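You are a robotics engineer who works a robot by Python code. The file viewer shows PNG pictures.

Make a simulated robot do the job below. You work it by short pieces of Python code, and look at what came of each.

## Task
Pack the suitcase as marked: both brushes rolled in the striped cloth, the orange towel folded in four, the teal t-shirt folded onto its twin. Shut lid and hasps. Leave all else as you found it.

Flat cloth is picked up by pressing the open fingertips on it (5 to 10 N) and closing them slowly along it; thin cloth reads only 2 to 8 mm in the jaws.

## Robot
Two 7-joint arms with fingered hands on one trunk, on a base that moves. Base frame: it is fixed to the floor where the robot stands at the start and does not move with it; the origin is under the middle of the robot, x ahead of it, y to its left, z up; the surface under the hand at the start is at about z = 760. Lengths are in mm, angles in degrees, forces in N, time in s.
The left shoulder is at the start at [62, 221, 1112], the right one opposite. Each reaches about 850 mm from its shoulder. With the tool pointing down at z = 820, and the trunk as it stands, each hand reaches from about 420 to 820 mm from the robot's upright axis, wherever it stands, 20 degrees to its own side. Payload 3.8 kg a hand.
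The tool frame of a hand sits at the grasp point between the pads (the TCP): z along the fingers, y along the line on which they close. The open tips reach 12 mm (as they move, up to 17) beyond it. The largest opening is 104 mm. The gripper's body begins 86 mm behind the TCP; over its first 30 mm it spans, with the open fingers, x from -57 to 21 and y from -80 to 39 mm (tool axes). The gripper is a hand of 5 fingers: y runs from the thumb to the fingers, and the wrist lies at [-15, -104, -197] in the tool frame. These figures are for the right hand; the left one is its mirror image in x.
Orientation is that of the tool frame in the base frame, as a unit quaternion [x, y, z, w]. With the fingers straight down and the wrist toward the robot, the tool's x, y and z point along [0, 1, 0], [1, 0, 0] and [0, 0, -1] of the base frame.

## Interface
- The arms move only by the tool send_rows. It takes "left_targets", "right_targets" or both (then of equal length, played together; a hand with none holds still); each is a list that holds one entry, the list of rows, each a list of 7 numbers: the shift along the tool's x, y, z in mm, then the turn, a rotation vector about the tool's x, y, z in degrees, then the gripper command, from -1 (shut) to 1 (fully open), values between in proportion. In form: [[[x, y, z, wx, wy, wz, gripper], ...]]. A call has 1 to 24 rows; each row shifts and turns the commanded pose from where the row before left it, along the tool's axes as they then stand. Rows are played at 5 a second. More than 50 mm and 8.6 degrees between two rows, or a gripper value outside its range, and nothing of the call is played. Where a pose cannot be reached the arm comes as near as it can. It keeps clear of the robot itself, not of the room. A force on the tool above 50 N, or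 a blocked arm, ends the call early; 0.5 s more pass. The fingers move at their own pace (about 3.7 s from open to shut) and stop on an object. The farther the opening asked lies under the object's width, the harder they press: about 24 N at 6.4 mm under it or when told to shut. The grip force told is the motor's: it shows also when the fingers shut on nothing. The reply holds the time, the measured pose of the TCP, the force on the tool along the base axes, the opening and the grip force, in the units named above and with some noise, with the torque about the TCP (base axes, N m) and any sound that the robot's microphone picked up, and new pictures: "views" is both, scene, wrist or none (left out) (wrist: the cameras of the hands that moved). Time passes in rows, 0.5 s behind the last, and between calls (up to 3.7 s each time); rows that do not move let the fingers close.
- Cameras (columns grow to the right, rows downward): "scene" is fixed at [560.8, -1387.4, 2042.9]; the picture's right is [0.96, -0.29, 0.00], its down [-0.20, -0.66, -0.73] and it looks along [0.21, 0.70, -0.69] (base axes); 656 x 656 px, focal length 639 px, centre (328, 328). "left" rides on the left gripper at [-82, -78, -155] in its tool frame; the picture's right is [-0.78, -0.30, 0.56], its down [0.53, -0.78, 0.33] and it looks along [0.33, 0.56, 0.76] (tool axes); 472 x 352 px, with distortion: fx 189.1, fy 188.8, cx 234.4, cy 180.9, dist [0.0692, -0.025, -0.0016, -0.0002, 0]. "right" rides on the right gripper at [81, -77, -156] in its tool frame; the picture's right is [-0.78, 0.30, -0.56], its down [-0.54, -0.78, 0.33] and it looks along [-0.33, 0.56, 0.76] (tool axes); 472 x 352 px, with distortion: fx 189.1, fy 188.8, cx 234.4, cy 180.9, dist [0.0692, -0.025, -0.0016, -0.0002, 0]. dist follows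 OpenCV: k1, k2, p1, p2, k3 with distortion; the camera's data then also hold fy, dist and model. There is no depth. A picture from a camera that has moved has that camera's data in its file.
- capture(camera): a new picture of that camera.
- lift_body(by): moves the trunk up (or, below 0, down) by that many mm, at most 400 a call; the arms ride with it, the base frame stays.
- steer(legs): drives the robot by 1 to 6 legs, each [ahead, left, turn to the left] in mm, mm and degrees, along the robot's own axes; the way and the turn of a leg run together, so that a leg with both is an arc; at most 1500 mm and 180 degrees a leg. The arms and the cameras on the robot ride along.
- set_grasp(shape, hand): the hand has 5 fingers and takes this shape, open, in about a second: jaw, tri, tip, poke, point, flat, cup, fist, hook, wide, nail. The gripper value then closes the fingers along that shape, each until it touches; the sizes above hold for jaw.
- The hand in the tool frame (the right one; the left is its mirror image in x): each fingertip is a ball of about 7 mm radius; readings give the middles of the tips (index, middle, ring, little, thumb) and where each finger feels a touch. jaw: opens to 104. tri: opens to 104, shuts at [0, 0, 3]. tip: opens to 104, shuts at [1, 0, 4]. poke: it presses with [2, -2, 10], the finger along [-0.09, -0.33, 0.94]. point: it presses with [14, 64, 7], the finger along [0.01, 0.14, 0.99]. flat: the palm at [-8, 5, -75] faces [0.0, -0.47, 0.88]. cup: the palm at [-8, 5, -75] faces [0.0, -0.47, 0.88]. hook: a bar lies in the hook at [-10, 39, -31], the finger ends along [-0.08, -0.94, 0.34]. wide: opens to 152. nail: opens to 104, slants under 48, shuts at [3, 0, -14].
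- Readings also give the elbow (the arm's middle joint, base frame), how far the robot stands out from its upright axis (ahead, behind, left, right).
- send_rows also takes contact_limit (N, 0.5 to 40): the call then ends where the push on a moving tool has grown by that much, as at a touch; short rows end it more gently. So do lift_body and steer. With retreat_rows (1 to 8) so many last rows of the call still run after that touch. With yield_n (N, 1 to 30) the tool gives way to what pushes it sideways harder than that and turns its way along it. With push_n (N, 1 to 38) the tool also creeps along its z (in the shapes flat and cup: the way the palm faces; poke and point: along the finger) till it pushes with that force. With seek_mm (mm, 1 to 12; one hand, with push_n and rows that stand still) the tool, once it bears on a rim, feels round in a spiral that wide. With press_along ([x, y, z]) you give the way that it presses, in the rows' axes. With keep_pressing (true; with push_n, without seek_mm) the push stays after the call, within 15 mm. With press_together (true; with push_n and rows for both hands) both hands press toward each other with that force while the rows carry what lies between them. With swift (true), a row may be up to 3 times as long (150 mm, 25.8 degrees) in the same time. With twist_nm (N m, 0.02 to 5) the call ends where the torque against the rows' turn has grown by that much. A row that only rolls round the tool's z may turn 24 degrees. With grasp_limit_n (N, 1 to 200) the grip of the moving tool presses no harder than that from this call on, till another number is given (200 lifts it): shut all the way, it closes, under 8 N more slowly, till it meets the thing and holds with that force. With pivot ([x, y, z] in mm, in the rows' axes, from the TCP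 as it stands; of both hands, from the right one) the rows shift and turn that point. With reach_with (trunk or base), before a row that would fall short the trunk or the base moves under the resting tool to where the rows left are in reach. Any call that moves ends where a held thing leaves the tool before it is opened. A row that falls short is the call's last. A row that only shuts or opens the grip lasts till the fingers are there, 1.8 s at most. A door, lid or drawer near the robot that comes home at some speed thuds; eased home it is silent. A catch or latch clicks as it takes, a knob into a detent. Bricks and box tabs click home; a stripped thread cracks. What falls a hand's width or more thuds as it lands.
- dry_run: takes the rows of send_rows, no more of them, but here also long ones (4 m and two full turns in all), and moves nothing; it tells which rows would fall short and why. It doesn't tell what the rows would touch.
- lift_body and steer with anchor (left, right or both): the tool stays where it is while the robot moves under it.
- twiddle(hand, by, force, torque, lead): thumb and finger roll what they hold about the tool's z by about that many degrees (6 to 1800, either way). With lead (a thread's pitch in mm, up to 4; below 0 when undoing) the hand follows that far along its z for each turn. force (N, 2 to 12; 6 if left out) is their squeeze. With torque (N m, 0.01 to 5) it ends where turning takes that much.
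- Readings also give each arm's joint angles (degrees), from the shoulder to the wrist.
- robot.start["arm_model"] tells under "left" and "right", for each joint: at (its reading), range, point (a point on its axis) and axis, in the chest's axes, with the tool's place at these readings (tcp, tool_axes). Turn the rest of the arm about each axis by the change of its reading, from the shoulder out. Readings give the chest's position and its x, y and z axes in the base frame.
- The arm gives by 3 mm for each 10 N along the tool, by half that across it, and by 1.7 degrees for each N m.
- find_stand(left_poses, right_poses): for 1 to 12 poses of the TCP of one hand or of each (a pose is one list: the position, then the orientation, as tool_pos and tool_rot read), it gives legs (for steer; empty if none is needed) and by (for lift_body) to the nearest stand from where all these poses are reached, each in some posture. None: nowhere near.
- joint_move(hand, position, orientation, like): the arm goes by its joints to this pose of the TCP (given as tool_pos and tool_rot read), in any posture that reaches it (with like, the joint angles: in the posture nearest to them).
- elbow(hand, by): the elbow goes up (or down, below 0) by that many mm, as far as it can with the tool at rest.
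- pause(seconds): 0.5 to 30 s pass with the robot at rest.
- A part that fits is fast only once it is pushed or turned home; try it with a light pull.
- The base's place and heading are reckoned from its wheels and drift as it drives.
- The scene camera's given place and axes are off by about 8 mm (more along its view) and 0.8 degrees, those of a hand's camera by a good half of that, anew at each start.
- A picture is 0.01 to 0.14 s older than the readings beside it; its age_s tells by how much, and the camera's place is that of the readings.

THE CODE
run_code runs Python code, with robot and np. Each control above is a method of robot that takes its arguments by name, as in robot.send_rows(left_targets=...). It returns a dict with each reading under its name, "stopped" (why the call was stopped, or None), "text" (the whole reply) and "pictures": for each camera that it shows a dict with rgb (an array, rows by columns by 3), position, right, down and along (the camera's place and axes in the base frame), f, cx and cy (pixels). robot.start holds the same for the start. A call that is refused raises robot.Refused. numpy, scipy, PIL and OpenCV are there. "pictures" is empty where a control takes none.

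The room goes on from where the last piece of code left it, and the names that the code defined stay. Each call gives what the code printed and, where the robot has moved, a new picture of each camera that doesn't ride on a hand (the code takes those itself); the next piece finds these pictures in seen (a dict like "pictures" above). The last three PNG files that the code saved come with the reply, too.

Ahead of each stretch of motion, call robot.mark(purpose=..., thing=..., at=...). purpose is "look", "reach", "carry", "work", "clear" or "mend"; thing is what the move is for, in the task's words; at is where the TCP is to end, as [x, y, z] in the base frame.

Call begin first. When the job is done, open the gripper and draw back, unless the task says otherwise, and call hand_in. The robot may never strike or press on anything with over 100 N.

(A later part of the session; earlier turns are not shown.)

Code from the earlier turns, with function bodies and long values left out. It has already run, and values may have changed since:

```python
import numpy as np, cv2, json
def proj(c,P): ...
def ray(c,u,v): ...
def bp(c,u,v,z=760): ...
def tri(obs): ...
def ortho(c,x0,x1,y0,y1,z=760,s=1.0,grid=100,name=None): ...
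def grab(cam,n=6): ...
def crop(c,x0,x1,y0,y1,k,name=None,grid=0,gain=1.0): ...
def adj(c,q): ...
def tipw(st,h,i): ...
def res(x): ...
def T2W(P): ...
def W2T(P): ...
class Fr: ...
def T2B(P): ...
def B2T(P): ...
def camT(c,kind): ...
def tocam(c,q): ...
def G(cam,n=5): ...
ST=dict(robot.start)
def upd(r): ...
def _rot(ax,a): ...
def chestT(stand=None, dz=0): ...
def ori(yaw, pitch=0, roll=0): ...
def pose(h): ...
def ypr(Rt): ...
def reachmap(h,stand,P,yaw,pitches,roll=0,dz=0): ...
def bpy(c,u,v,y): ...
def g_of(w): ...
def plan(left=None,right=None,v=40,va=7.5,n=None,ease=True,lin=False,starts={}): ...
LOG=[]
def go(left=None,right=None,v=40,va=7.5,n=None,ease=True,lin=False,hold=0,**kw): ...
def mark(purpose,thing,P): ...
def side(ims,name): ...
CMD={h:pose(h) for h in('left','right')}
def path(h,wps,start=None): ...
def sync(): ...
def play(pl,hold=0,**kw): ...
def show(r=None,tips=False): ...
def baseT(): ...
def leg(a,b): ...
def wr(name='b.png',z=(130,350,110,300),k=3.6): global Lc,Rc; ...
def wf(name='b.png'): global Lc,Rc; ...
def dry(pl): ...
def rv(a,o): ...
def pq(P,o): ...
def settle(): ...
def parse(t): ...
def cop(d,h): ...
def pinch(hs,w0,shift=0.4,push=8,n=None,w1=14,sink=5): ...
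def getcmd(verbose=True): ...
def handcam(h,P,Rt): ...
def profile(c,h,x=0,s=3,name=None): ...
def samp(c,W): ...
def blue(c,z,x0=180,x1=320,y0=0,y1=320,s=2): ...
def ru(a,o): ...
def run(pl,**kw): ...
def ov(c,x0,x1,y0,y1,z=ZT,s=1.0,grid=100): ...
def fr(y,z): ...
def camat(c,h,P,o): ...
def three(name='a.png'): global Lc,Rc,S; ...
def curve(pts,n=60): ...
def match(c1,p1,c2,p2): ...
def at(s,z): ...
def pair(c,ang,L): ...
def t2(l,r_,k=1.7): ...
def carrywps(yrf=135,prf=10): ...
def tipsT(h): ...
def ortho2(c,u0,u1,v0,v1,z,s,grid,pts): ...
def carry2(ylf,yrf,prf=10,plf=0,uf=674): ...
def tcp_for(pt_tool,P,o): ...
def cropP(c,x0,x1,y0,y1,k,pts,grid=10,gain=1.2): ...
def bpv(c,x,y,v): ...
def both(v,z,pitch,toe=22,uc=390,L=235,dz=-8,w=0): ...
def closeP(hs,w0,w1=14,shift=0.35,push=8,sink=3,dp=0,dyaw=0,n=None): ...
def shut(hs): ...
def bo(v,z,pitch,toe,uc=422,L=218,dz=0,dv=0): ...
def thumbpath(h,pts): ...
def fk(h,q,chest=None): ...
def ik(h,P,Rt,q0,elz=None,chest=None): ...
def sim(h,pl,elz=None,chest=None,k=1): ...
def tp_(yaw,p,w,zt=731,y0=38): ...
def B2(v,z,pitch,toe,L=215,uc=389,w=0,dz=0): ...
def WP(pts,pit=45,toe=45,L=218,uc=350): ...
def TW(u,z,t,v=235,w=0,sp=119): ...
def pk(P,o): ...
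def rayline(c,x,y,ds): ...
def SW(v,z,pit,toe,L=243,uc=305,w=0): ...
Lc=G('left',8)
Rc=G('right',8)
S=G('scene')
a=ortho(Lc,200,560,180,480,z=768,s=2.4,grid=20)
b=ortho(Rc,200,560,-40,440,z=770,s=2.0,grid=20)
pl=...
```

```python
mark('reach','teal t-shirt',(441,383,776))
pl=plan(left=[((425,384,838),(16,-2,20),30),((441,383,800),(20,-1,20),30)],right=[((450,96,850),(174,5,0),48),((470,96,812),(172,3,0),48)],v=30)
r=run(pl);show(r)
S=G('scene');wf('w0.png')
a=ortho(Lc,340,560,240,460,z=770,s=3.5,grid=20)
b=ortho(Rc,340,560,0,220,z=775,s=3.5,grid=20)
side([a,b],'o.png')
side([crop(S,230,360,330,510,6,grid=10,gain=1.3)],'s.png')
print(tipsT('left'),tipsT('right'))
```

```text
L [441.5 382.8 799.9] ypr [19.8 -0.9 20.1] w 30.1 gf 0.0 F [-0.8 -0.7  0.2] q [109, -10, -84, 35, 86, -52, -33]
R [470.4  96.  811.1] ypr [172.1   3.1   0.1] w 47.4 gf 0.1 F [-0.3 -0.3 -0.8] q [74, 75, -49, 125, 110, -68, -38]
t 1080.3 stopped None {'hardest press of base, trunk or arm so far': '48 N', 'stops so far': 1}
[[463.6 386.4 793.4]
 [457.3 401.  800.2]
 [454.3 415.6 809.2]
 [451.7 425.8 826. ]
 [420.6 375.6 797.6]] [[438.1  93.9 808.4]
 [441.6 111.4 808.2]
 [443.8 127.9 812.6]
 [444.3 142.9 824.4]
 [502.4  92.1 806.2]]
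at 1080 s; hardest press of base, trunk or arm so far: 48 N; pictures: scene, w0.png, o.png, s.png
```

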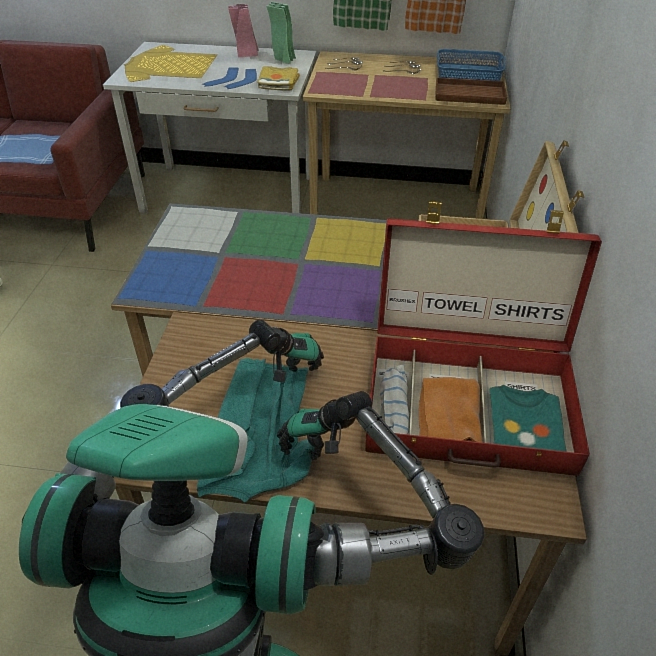

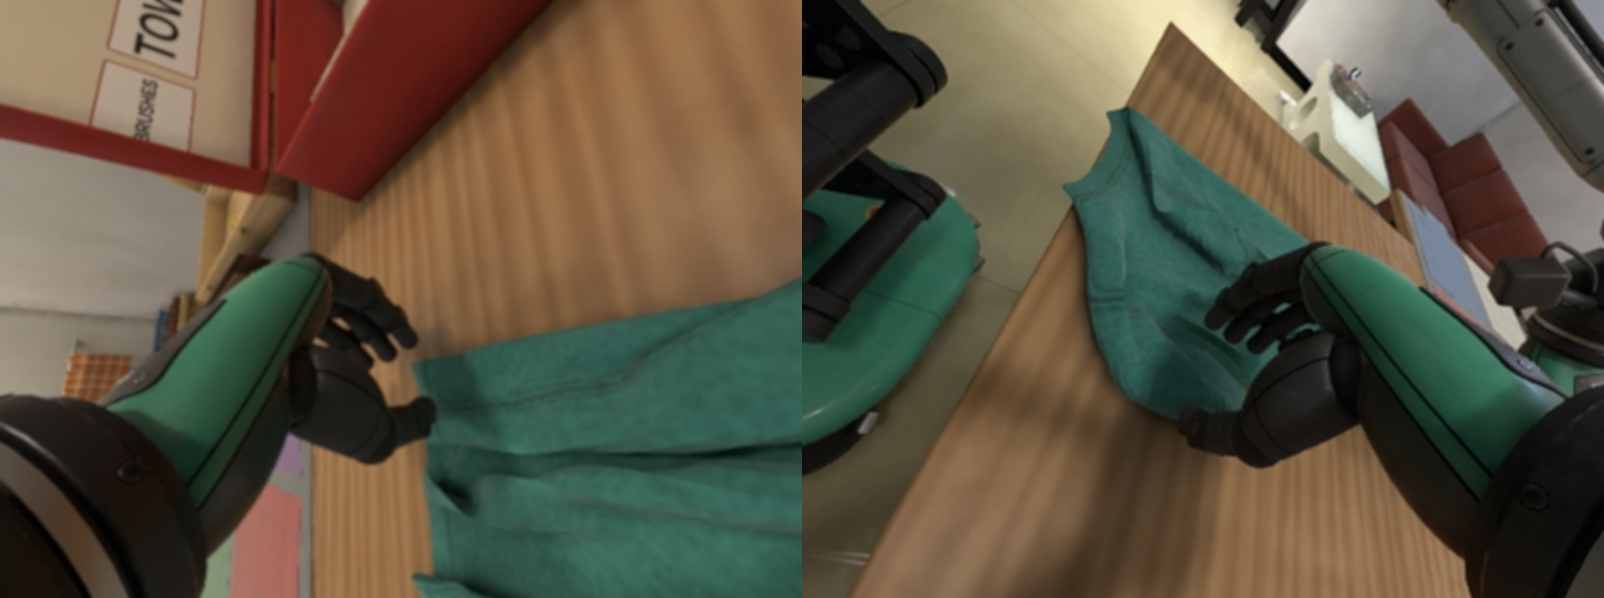

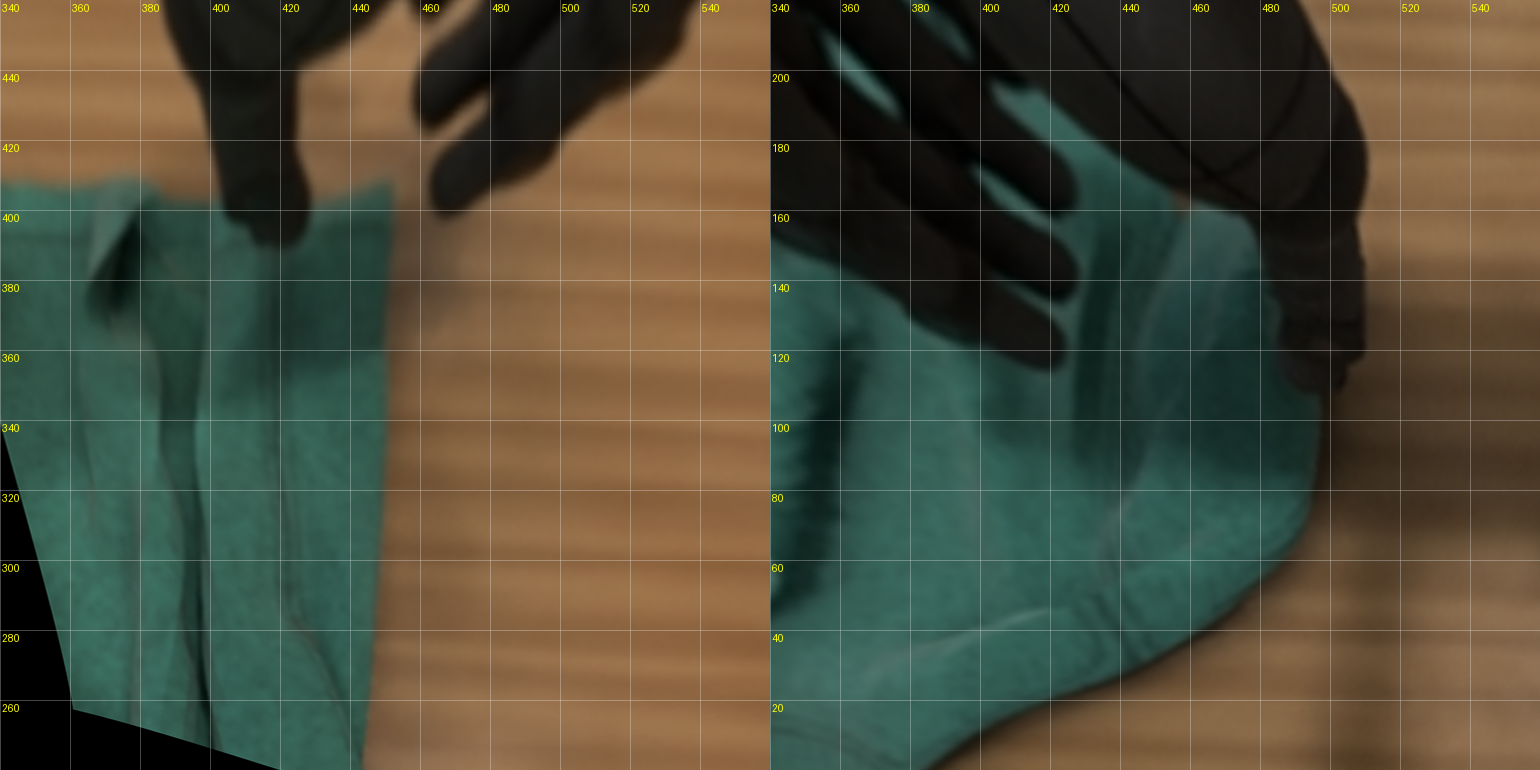

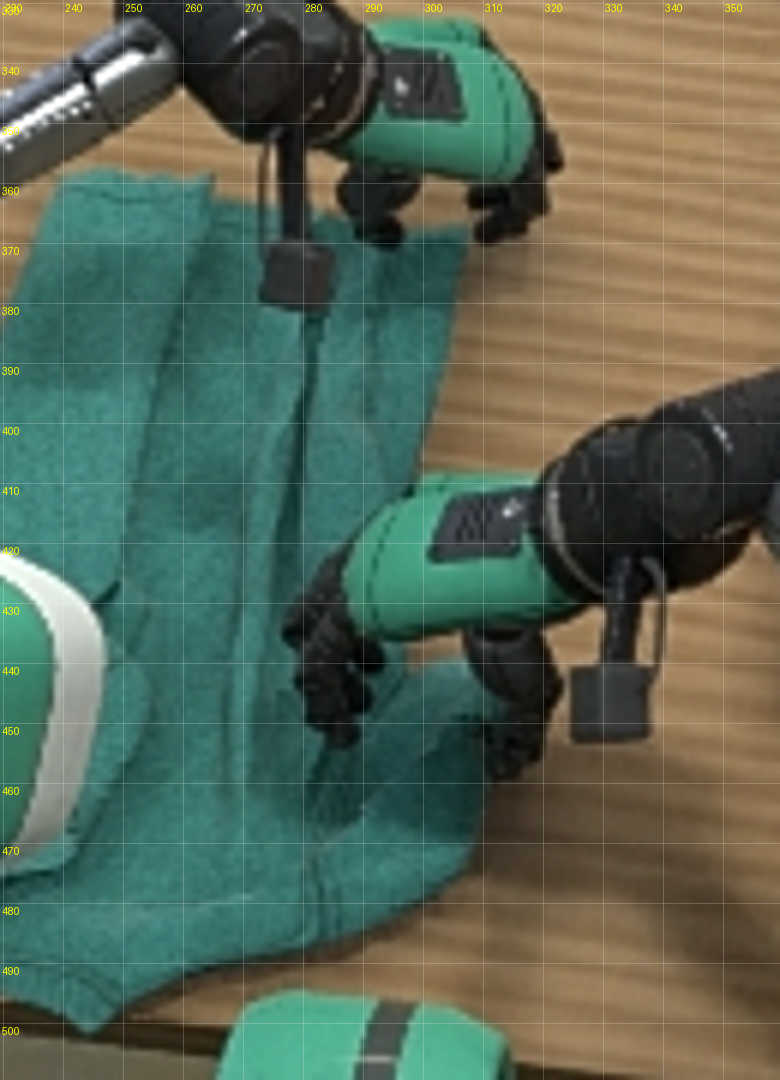

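```python
oL=(20,-1,20);oR=(172,3,0)
r=run(plan(left=[((441,383,780),oL,30)],right=[((474,96,780),oR,48)],n=4))
r=go(left=[(None,None,30)],right=[(None,None,48)],n=6,push_n=4);show(r);print(cop(ST,'left'),cop(ST,'right'))
getcmd()
PL=CMD['left'][0];PR=CMD['right'][0]
yR=ori(*oR).apply([0,1,0]);yR[2]=0;yL=ori(*oL).apply([0,1,0]);yL[2]=0
r=go(left=[(PL-yL*4,oL,5)],right=[(PR+yR*17,oR,10)],n=9,ease=False,push_n=3.5);show(r)
getcmd(False)
r=go(left=[(None,None,0)],right=[(None,None,0)],n=1,hold=2);show(r)
getcmd()
S=G('scene');wf('w0.png')
side([crop(Lc,180,330,130,280,6,gain=1.5),crop(Rc,150,300,130,280,6,gain=1.5)],'c.png')
```

```text
L [441.3 383.5 778. ] ypr [19.8 -0.6 20.1] w 30.4 gf 0.1 F [-0.8 -1.9  4. ] q [106, -10, -84, 34, 85, -50, -35]
R [473.8  96.1 774.1] ypr [172.1   3.   -0.1] w 48.0 gf 0.1 F [ 0.2 -0.5  5. ] q [70, 76, -51, 125, 108, -63, -41]
t 1083.1 stopped None {'left_mean force': [-1.38, -0.99, 2.99], 'left_touch': [[-10.6, 22.4, 11.0], None, None, None, None], 'right_mean force': [-0.59, -0.34, 1.87], 'right_touch': [None, None, None, None, [2.9, -36.2, 12.2]], 'hardest press of base, trunk or arm so far': '48 N', 'stops so far': 1}
(array([-0. , -1.4, -4.3]), array([ 6. , 47.6])) (array([ 0.5, -0.1, -5. ]), array([-23. , -33.6]))
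left cmd [440.5 383.9 776.2] [20. -1. 20.] tracked [441.3 383.5 778. ] meas [441.3 383.5 778. ]
right cmd [473.7  96.1 771.7] [172.   3.   0.] tracked [473.8  96.1 774.1] meas [473.8  96.1 774.1]
L [437.1 383.1 777.3] ypr [19.9 -0.7 20.1] w 5.3 gf 11.1 F [-1.2 -0.9  1.3] q [106, -9, -85, 36, 84, -50, -34]
R [456.9  97.7 773. ] ypr [172.1   3.2  -0.1] w 11.8 gf 14.7 F [ 0.1 -1.2  3.5] q [70, 73, -51, 125, 105, -64, -38]
t 1085.4 stopped None {'hardest press of base, trunk or arm so far': '48 N', 'stops so far': 1}
L [436.7 383.2 775.8] ypr [19.8 -0.9 20.1] w 0.0 gf 23.9 F [-1.1 -1.4  1. ] q [106, -8, -85, 36, 84, -50, -33]
R [456.6  98.5 774.2] ypr [172.1   3.4  -0.2] w 4.7 gf 24.0 F [-0.1 -1.2  1.9] q [71, 73, -51, 125, 105, -64, -38]
t 1088.5 stopped stopped in row 3 (left hand): the held thing left the tool; the commanded pose is now the measured one {'left_mean force': [-0.32, 0.24, 3.43], 'right_mean force': [-1.26, -0.28, 4.13], 'hardest press of base, trunk or arm so far': '48 N', 'stops so far': 1}
left cmd [436.5 383.3 774.9] [19.9 -0.9 20. ] tracked [436.7 383.2 775.8] meas [436.7 383.2 775.8]
right cmd [456.7  98.4 773.5] [172.1   3.3  -0.1] tracked [456.6  98.5 774.2] meas [456.6  98.5 774.2]
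at 1089 s; hardest press of base, trunk or arm so far: 48 N; pictures: scene, w0.png, c.png
```

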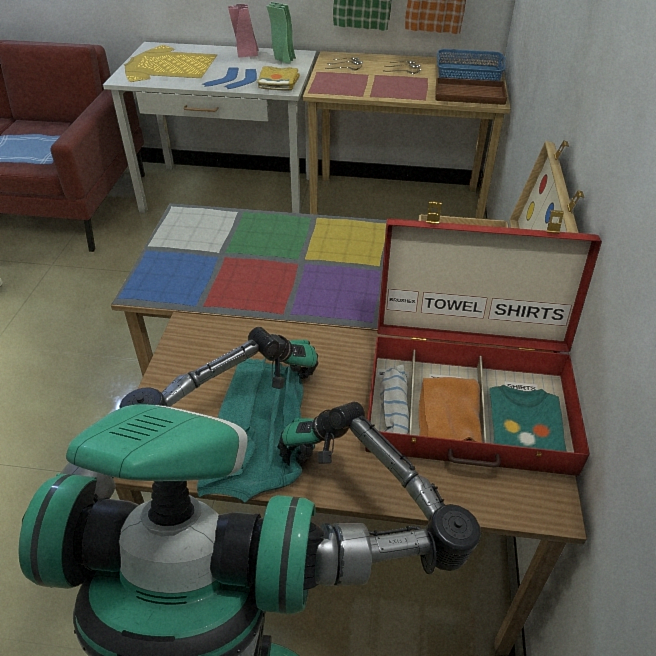

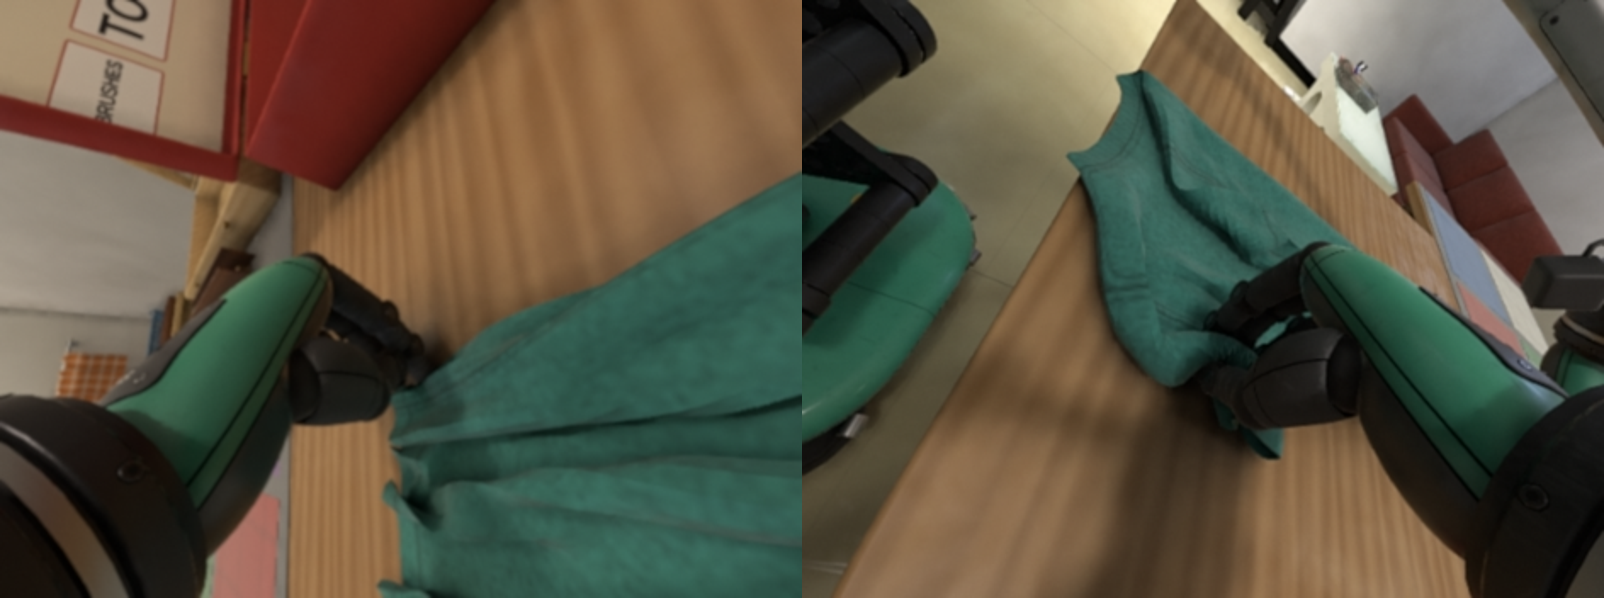

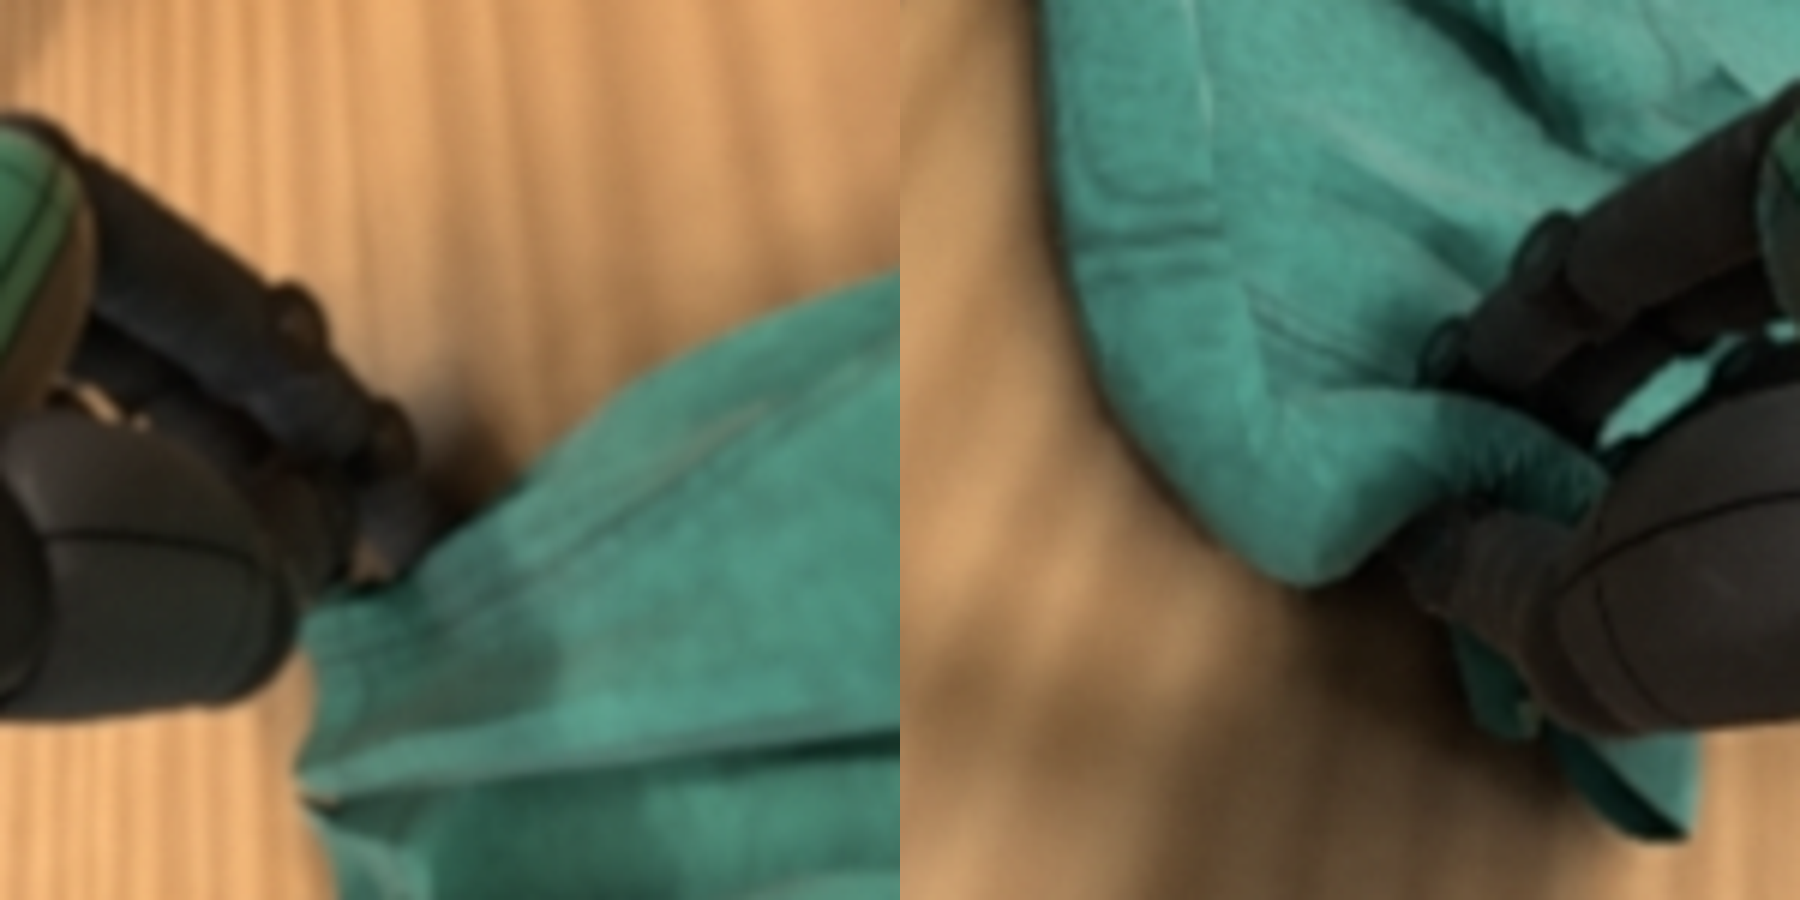

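```python
Lc=G('left',10);t=tipsT('left');print(t)
a=cropP(Lc,205,285,180,270,10,t,grid=10,gain=1.8)
b=cropP(S,270,330,345,405,14,t,grid=10,gain=1.6)
side([a,b],'c.png');print(LOG[-1])
```

```text
[[437.8 375.4 772. ]
 [435.1 393.4 777.6]
 [428.3 408.5 786. ]
 [427.6 418.5 802.6]
 [449.7 384.9 780.1]]
clock: 1088.5
left_tool_pos: [853.1, -254.1, 775.8]
left_tool_rot: [0.723, 0.669, 0.123, -0.124]
left_contact_force: [-1.6, -0.8, 1.0]
left_mean force: [-0.32, 0.24, 3.43]
left_wrist_torque: [0.09, -0.17, -0.01]
left_width: 0.0
left_finger_force: 23.9
left_shape: jaw
left_fingertips: [[-8.5, -1.6, 1.0], [10.2, 2.0, 1.8], [28.6, 0.7, -0.4], [43.3, 3.2, -12.8], [-1.1, 12.7, -5.2]]
left_joint angles: [106.3, -8.5, -84.8, 36.1, 84.0, -49.7, -33.3]
left_elbow: [454.1, -449.1, 970.1]
right_tool_pos: [753.4, -521.5, 774.2]
right_tool_rot: [-0.482, 0.876, 0.027, -0.013]
right_contact_force: [-0.6, -1.0, 1.9]
right_mean force: [-1.26, -0.28, 4.13]
right_wrist_torque: [0.09, -0.07, -0.07]
right_width: 4.7
right_finger_force: 24.0
right_shape: jaw
right_fingertips: [[7.1, 11.7, 4.2], [-11.5, 9.3, 2.3], [-27.7, 6.2, 0.2], [-43.5, 7.5, -11.9], [1.6, -5.4, 2.3]]
right_joint angles: [70.6, 72.7, -51.0, 125.0, 104.9, -63.5, -38.0]
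right_elbow: [963.9, -880.8, 930.9]
left joints allow a turn about the tool's z of: [0.0, -80.0]
right joints allow a turn about the tool's z of: [50.0, -160.0]
trunk travel left (down, up): [-88.0, 368.0]
robot x, y, heading: [431.4, -865.7, 65.9]
stands out: [780.0, 380.0, 320.0, 570.0]
chest position: [459.9, -803.3, 999.7]
chest axes: [[0.3803, 0.858, -0.3452], [-0.9142, 0.4053, 0.0001], [0.14, 0.3155, 0.9385]]
hardest press of base, trunk or arm so far: 48 N
stops so far: 1
stopped in row 3 (left hand): the held thing left the tool; the commanded pose is now the measured one
at 1089 s; hardest press of base, trunk or arm so far: 48 N; pictures: c.png
```

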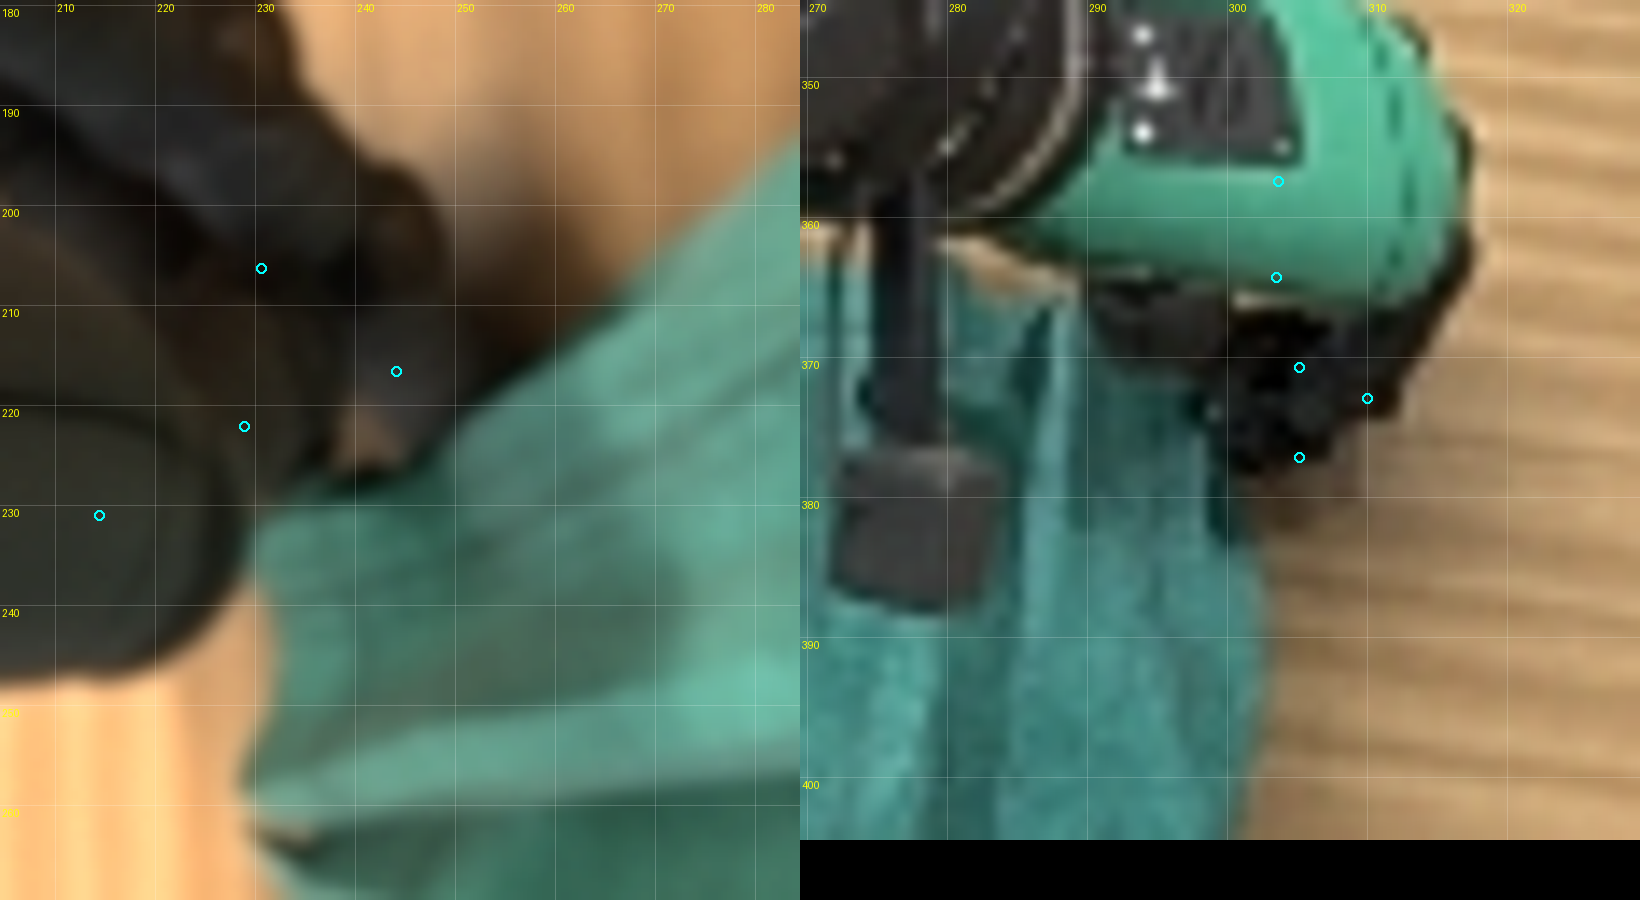

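```python
mark('mend','teal t-shirt',(425,382,776))
for y,rl in [(35,6),(40,4),(30,8)]:
    pl=plan(left=[((428,383,800),(y,2,rl),34),((428,383,776),(y,2,rl),34),((466,383,790),(y,6,rl+10),0),((430,383,830),(y,10,rl+10),0),((375,383,792),(y,18,rl+10),0)])
    print(y,rl,dry(pl))
pl=plan(left=[((437,383,790),(22,0,18),4),((428,381,802),(35,2,6),34)],n=7,ease=False)
r=run(pl);show(r)
S=G('scene');wf('w0.png')
t=tipsT('left');print(t)
a=ortho(Lc,320,540,240,460,z=768,s=3.8,grid=20)
b=cropP(S,260,330,345,415,12,t,grid=10,gain=1.5)
side([a,b],'o.png')
```

```text
35 6 every row is in reach
40 4 every row is in reach
30 8 every row is in reach
L [427.6 381.1 802. ] ypr [34.9  1.9  5.9] w 26.4 gf 0.2 F [-0.8 -0.5 -0.2] q [108, -9, -80, 31, 87, -55, -20]
R [456.7  98.4 774.2] ypr [172.1   3.4  -0.2] w 4.7 gf 24.5 F [-0.4 -1.   2.4] q [70, 73, -51, 125, 105, -64, -38]
t 1090.5 stopped None {'hardest press of base, trunk or arm so far': '48 N', 'stops so far': 1}
[[451.8 387.1 795. ]
 [440.8 405.  799.8]
 [431.4 417.2 806.1]
 [425.4 430.3 819.2]
 [404.7 367.9 801.1]]
at 1091 s; hardest press of base, trunk or arm so far: 48 N; pictures: scene, w0.png, o.png
```

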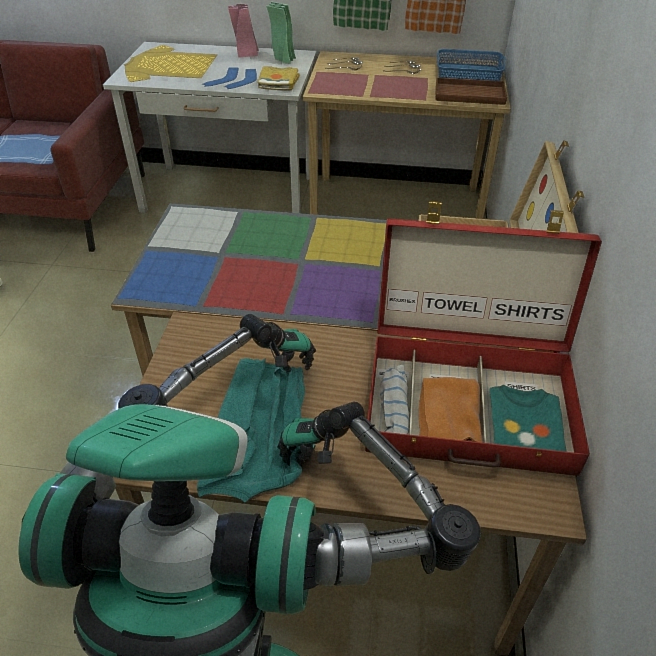

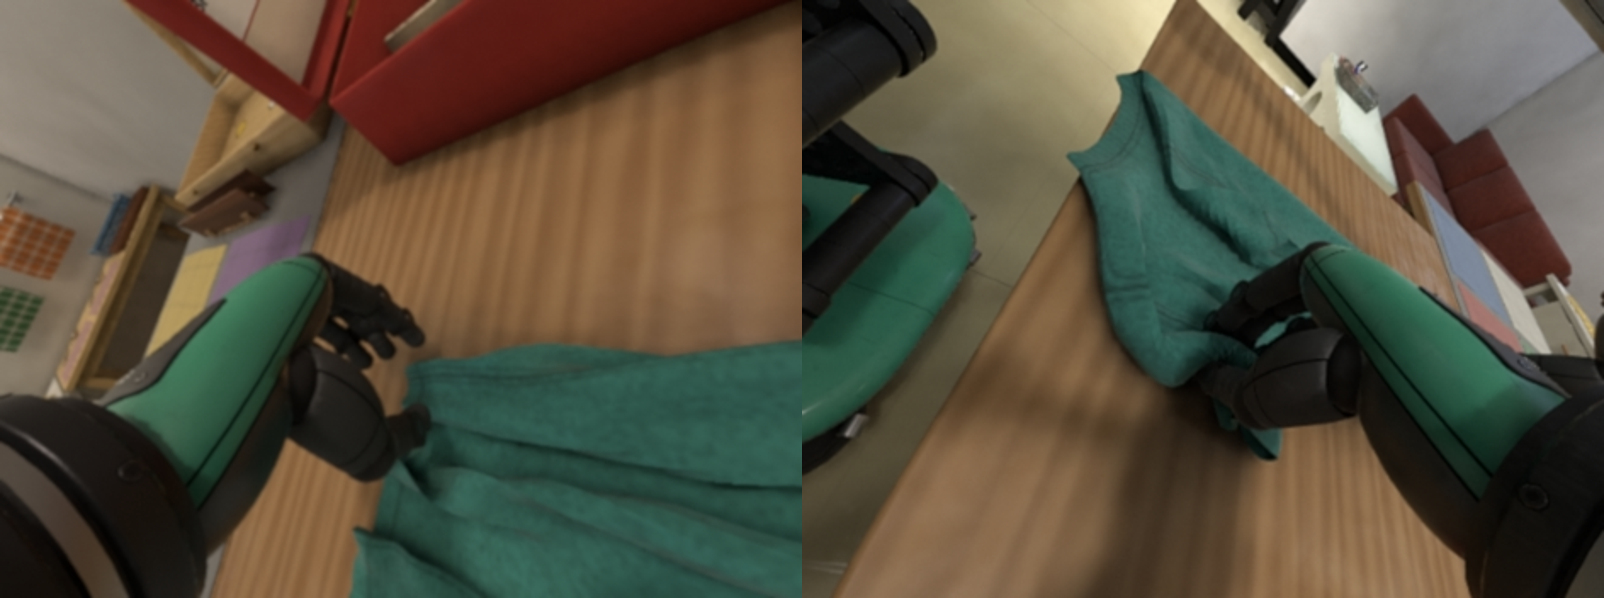

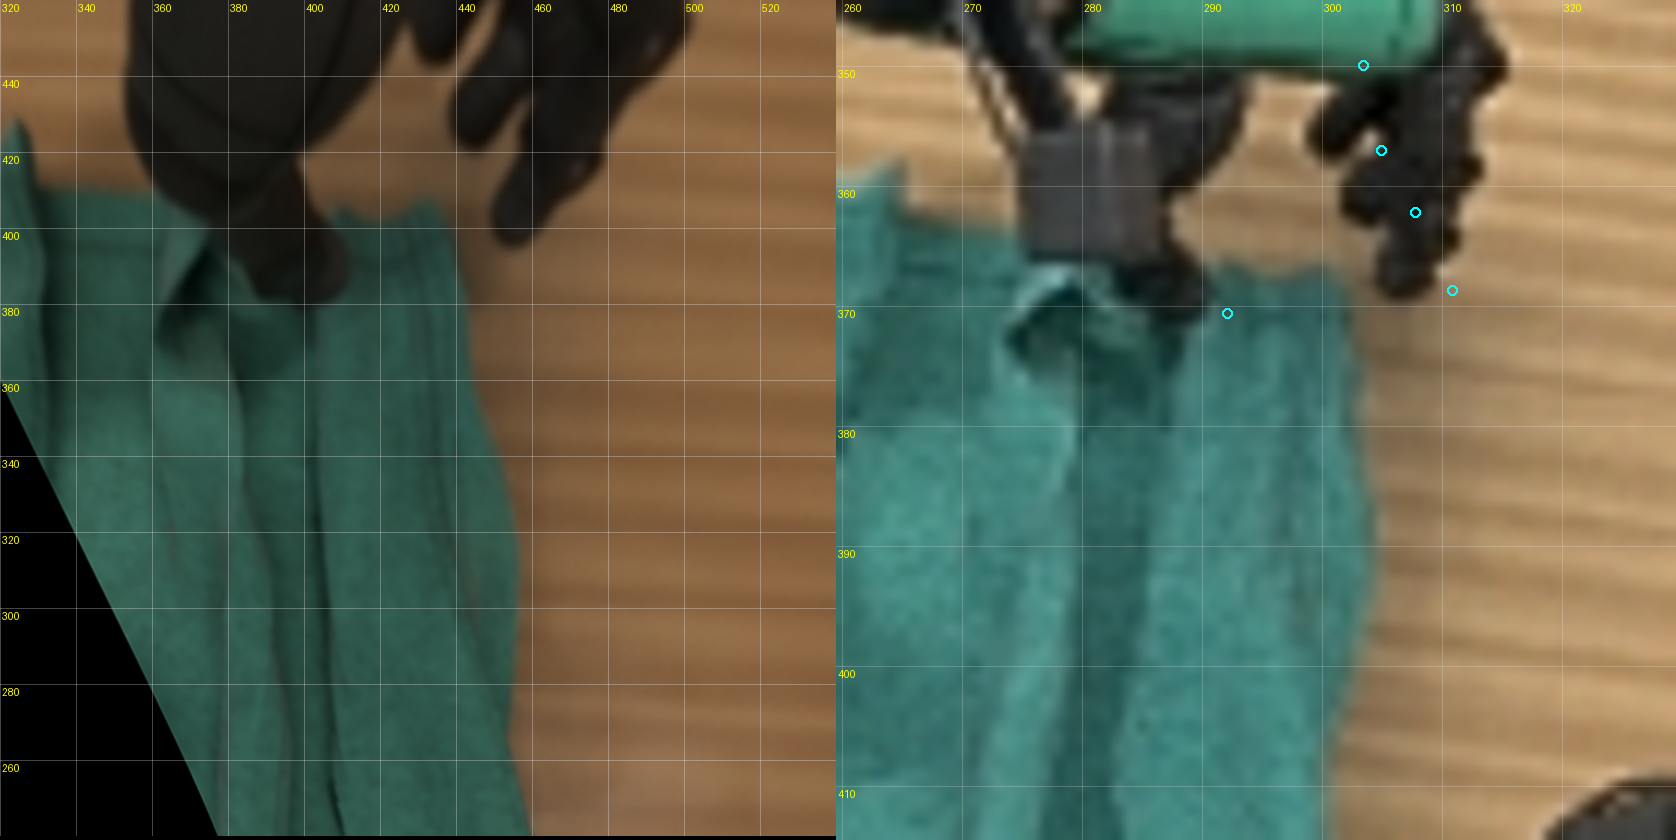

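```python
oL=(34,1.5,5)
r=run(plan(left=[((429,375,778),oL,34)],n=4))
r=go(left=[(None,None,34)],n=6,push_n=5);show(r);print(cop(ST,'left'));t=tipsT('left');print(t,ST['left_fingertips'])
getcmd()
Lc=G('left');cropP(Lc,190,330,160,300,6,t,gain=1.6).save('c.png')
```

```text
L [429.  374.6 777.5] ypr [33.9  1.2  5.2] w 32.5 gf 0.1 F [-1.  -0.7  5.7] q [106, -9, -80, 32, 86, -54, -21]
R [456.6  98.1 774.2] ypr [172.1   3.4  -0.2] w 4.7 gf 24.2 F [-0.5 -0.2  2.2] q [70, 73, -51, 125, 105, -63, -38]
t 1093.7 stopped None {'left_mean force': [-1.16, -0.33, 4.28], 'right_mean force': [-0.56, -0.24, 2.14], 'hardest press of base, trunk or arm so far': '48 N', 'stops so far': 1}
(array([ 0.5, -1.1, -5.7]), array([ 5.6, -5.6]))
[[452.1 383.1 773.3]
 [442.9 397.  776.1]
 [433.4 410.7 780.9]
 [428.5 424.3 794.6]
 [408.  361.  773.9]] [[-6.2, 23.8, 4.1], [10.7, 23.9, 2.9], [27.7, 23.7, -0.4], [42.9, 27.5, -12.7], [0.1, -25.2, 3.1]]
left cmd [428.9 375.2 773.7] [34.   1.5  5. ] tracked [429.  374.6 777.5] meas [429.  374.6 777.5]
right cmd [456.3  98.4 773.3] [172.1   3.3  -0.1] tracked [456.7  98.4 773.5] meas [456.6  98.1 774.2]
at 1094 s; hardest press of base, trunk or arm so far: 48 N; pictures: scene, c.png
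```

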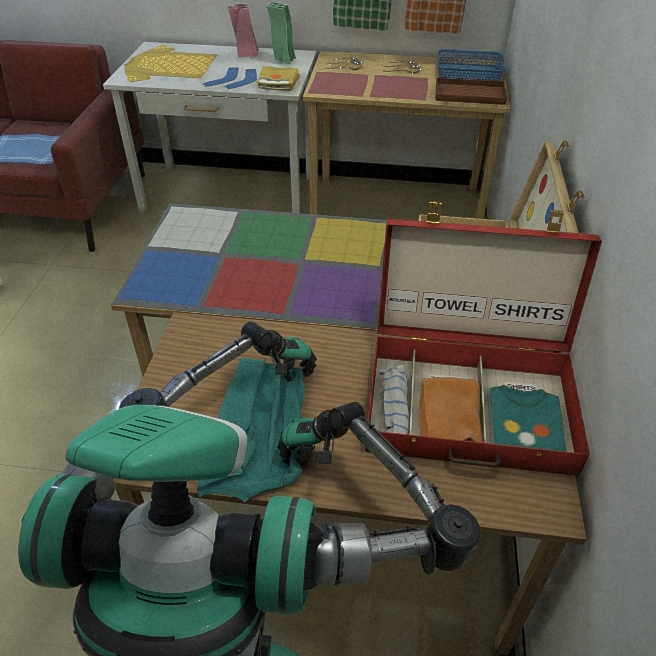

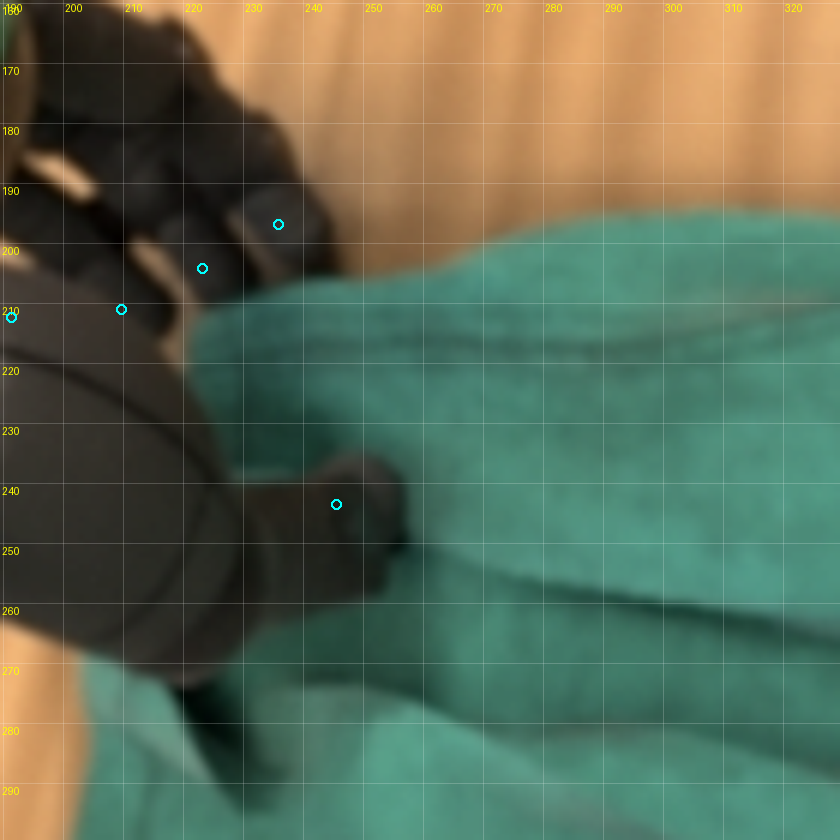

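```python
PL=CMD['left'][0];yL=ori(*oL).apply([0,1,0]);yL[2]=0
r=go(left=[(PL+yL*4,(34,4,5),5)],n=9,ease=False,push_n=4);show(r)
getcmd(False)
r=go(left=[(None,None,0)],n=1,hold=2);show(r);print(ST['left_fingertips'])
getcmd()
t=tipsT('left');Lc=G('left');cropP(Lc,190,330,160,300,6,t,gain=1.6).save('c.png')
```

```text
L [431.8 377.1 775.4] ypr [33.8  4.2  4.9] w 8.7 gf 19.3 F [-2.4 -1.1  4.9] q [104, -6, -79, 36, 86, -51, -20]
R [456.5  98.1 774.2] ypr [172.1   3.4  -0.2] w 4.7 gf 24.5 F [-0.5 -0.6  1.9] q [70, 73, -51, 125, 105, -63, -38]
t 1096.0 stopped None {'left_touch': [[-9.5, 12.7, 12.3], None, None, None, None], 'hardest press of base, trunk or arm so far': '48 N', 'stops so far': 1}
!! off by left [-0.2  0.4  3.9]
L [431.8 377.6 776. ] ypr [34.   4.3  5. ] w 5.6 gf 23.9 F [-1.9  0.3  5.3] q [104, -6, -79, 36, 86, -51, -20]
R [456.4  98.2 774.2] ypr [172.1   3.3  -0.2] w 4.7 gf 23.3 F [-0.6 -0.6  1.8] q [70, 73, -51, 125, 105, -64, -38]
t 1096.8 stopped None {'left_mean force': [-2.06, 0.28, 5.19], 'left_touch': [[-12.2, 13.1, 12.2], None, None, None, None], 'right_mean force': [-0.63, -0.24, 1.77], 'hardest press of base, trunk or arm so far': '48 N', 'stops so far': 1}
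[[-8.2, 13.1, 4.6], [11.5, 10.1, 2.4], [28.7, 6.1, -0.3], [43.3, 7.8, -11.3], [-1.5, -0.3, -1.2]]
left cmd [432.4 377.2 772.2] [34.  4.  5.] tracked [431.9 377.3 772.1] meas [431.8 377.6 776. ]
right cmd [456.3  98.4 773.3] [172.1   3.3  -0.1] tracked [456.3  98.4 773.3] meas [456.4  98.2 774.2]
at 1097 s; hardest press of base, trunk or arm so far: 48 N; pictures: scene, c.png
```

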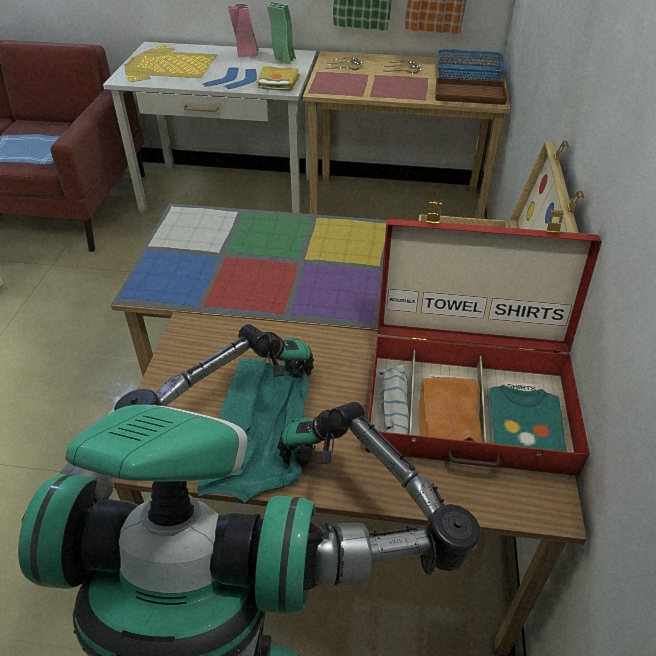

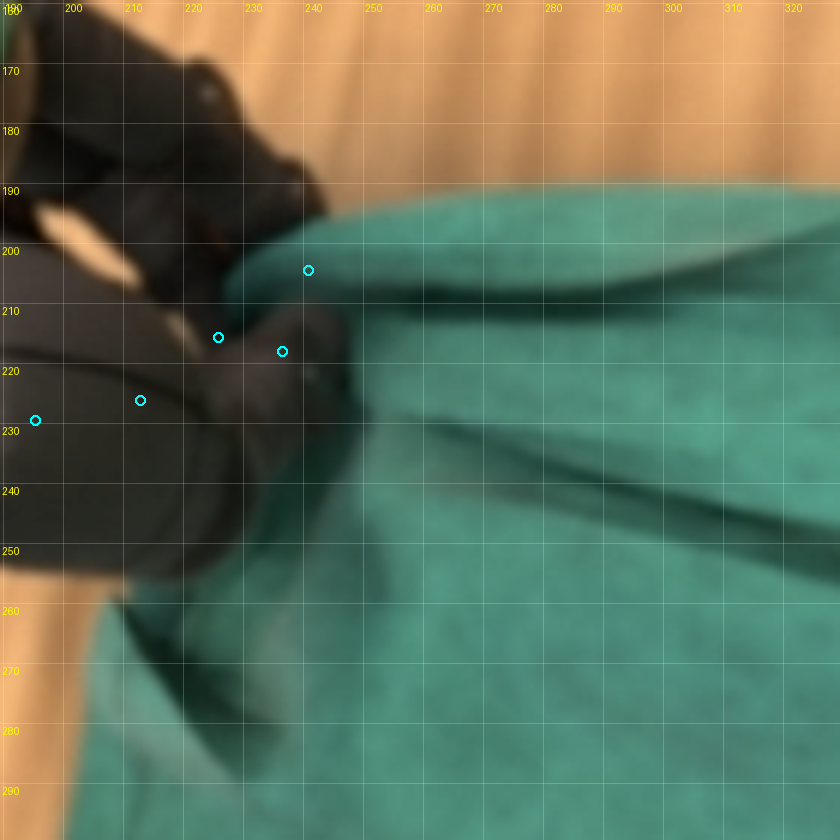

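```python
mark('work','teal t-shirt',(345,385,795))
S0=G('scene')
r=run(plan(left=[((436,379,790),(32,4,7),0),((445,384,805),(28,4,12),0)],right=[((458,98,790),(172,3,0),0),((464,98,808),(172,0,0),0)],n=6));show(r)
S=G('scene');wf('w0.png')
side([crop(S0,190,340,340,510,5.5,grid=10,gain=1.3),crop(S,190,340,340,510,5.5,grid=10,gain=1.3)],'s.png')
```

```text
L [444.8 384.2 805.2] ypr [27.9  4.  12. ] w 4.3 gf 24.3 F [-0.9 -0.9 -0.2] q [108, -10, -82, 32, 89, -51, -28]
R [463.7  98.8 807.9] ypr [171.9   0.1  -0.2] w 4.3 gf 23.3 F [-0.6 -0.5 -0.7] q [75, 71, -49, 125, 106, -71, -34]
t 1098.5 stopped None {'hardest press of base, trunk or arm so far': '48 N', 'stops so far': 1}
at 1099 s; hardest press of base, trunk or arm so far: 48 N; pictures: scene, w0.png, s.png
```

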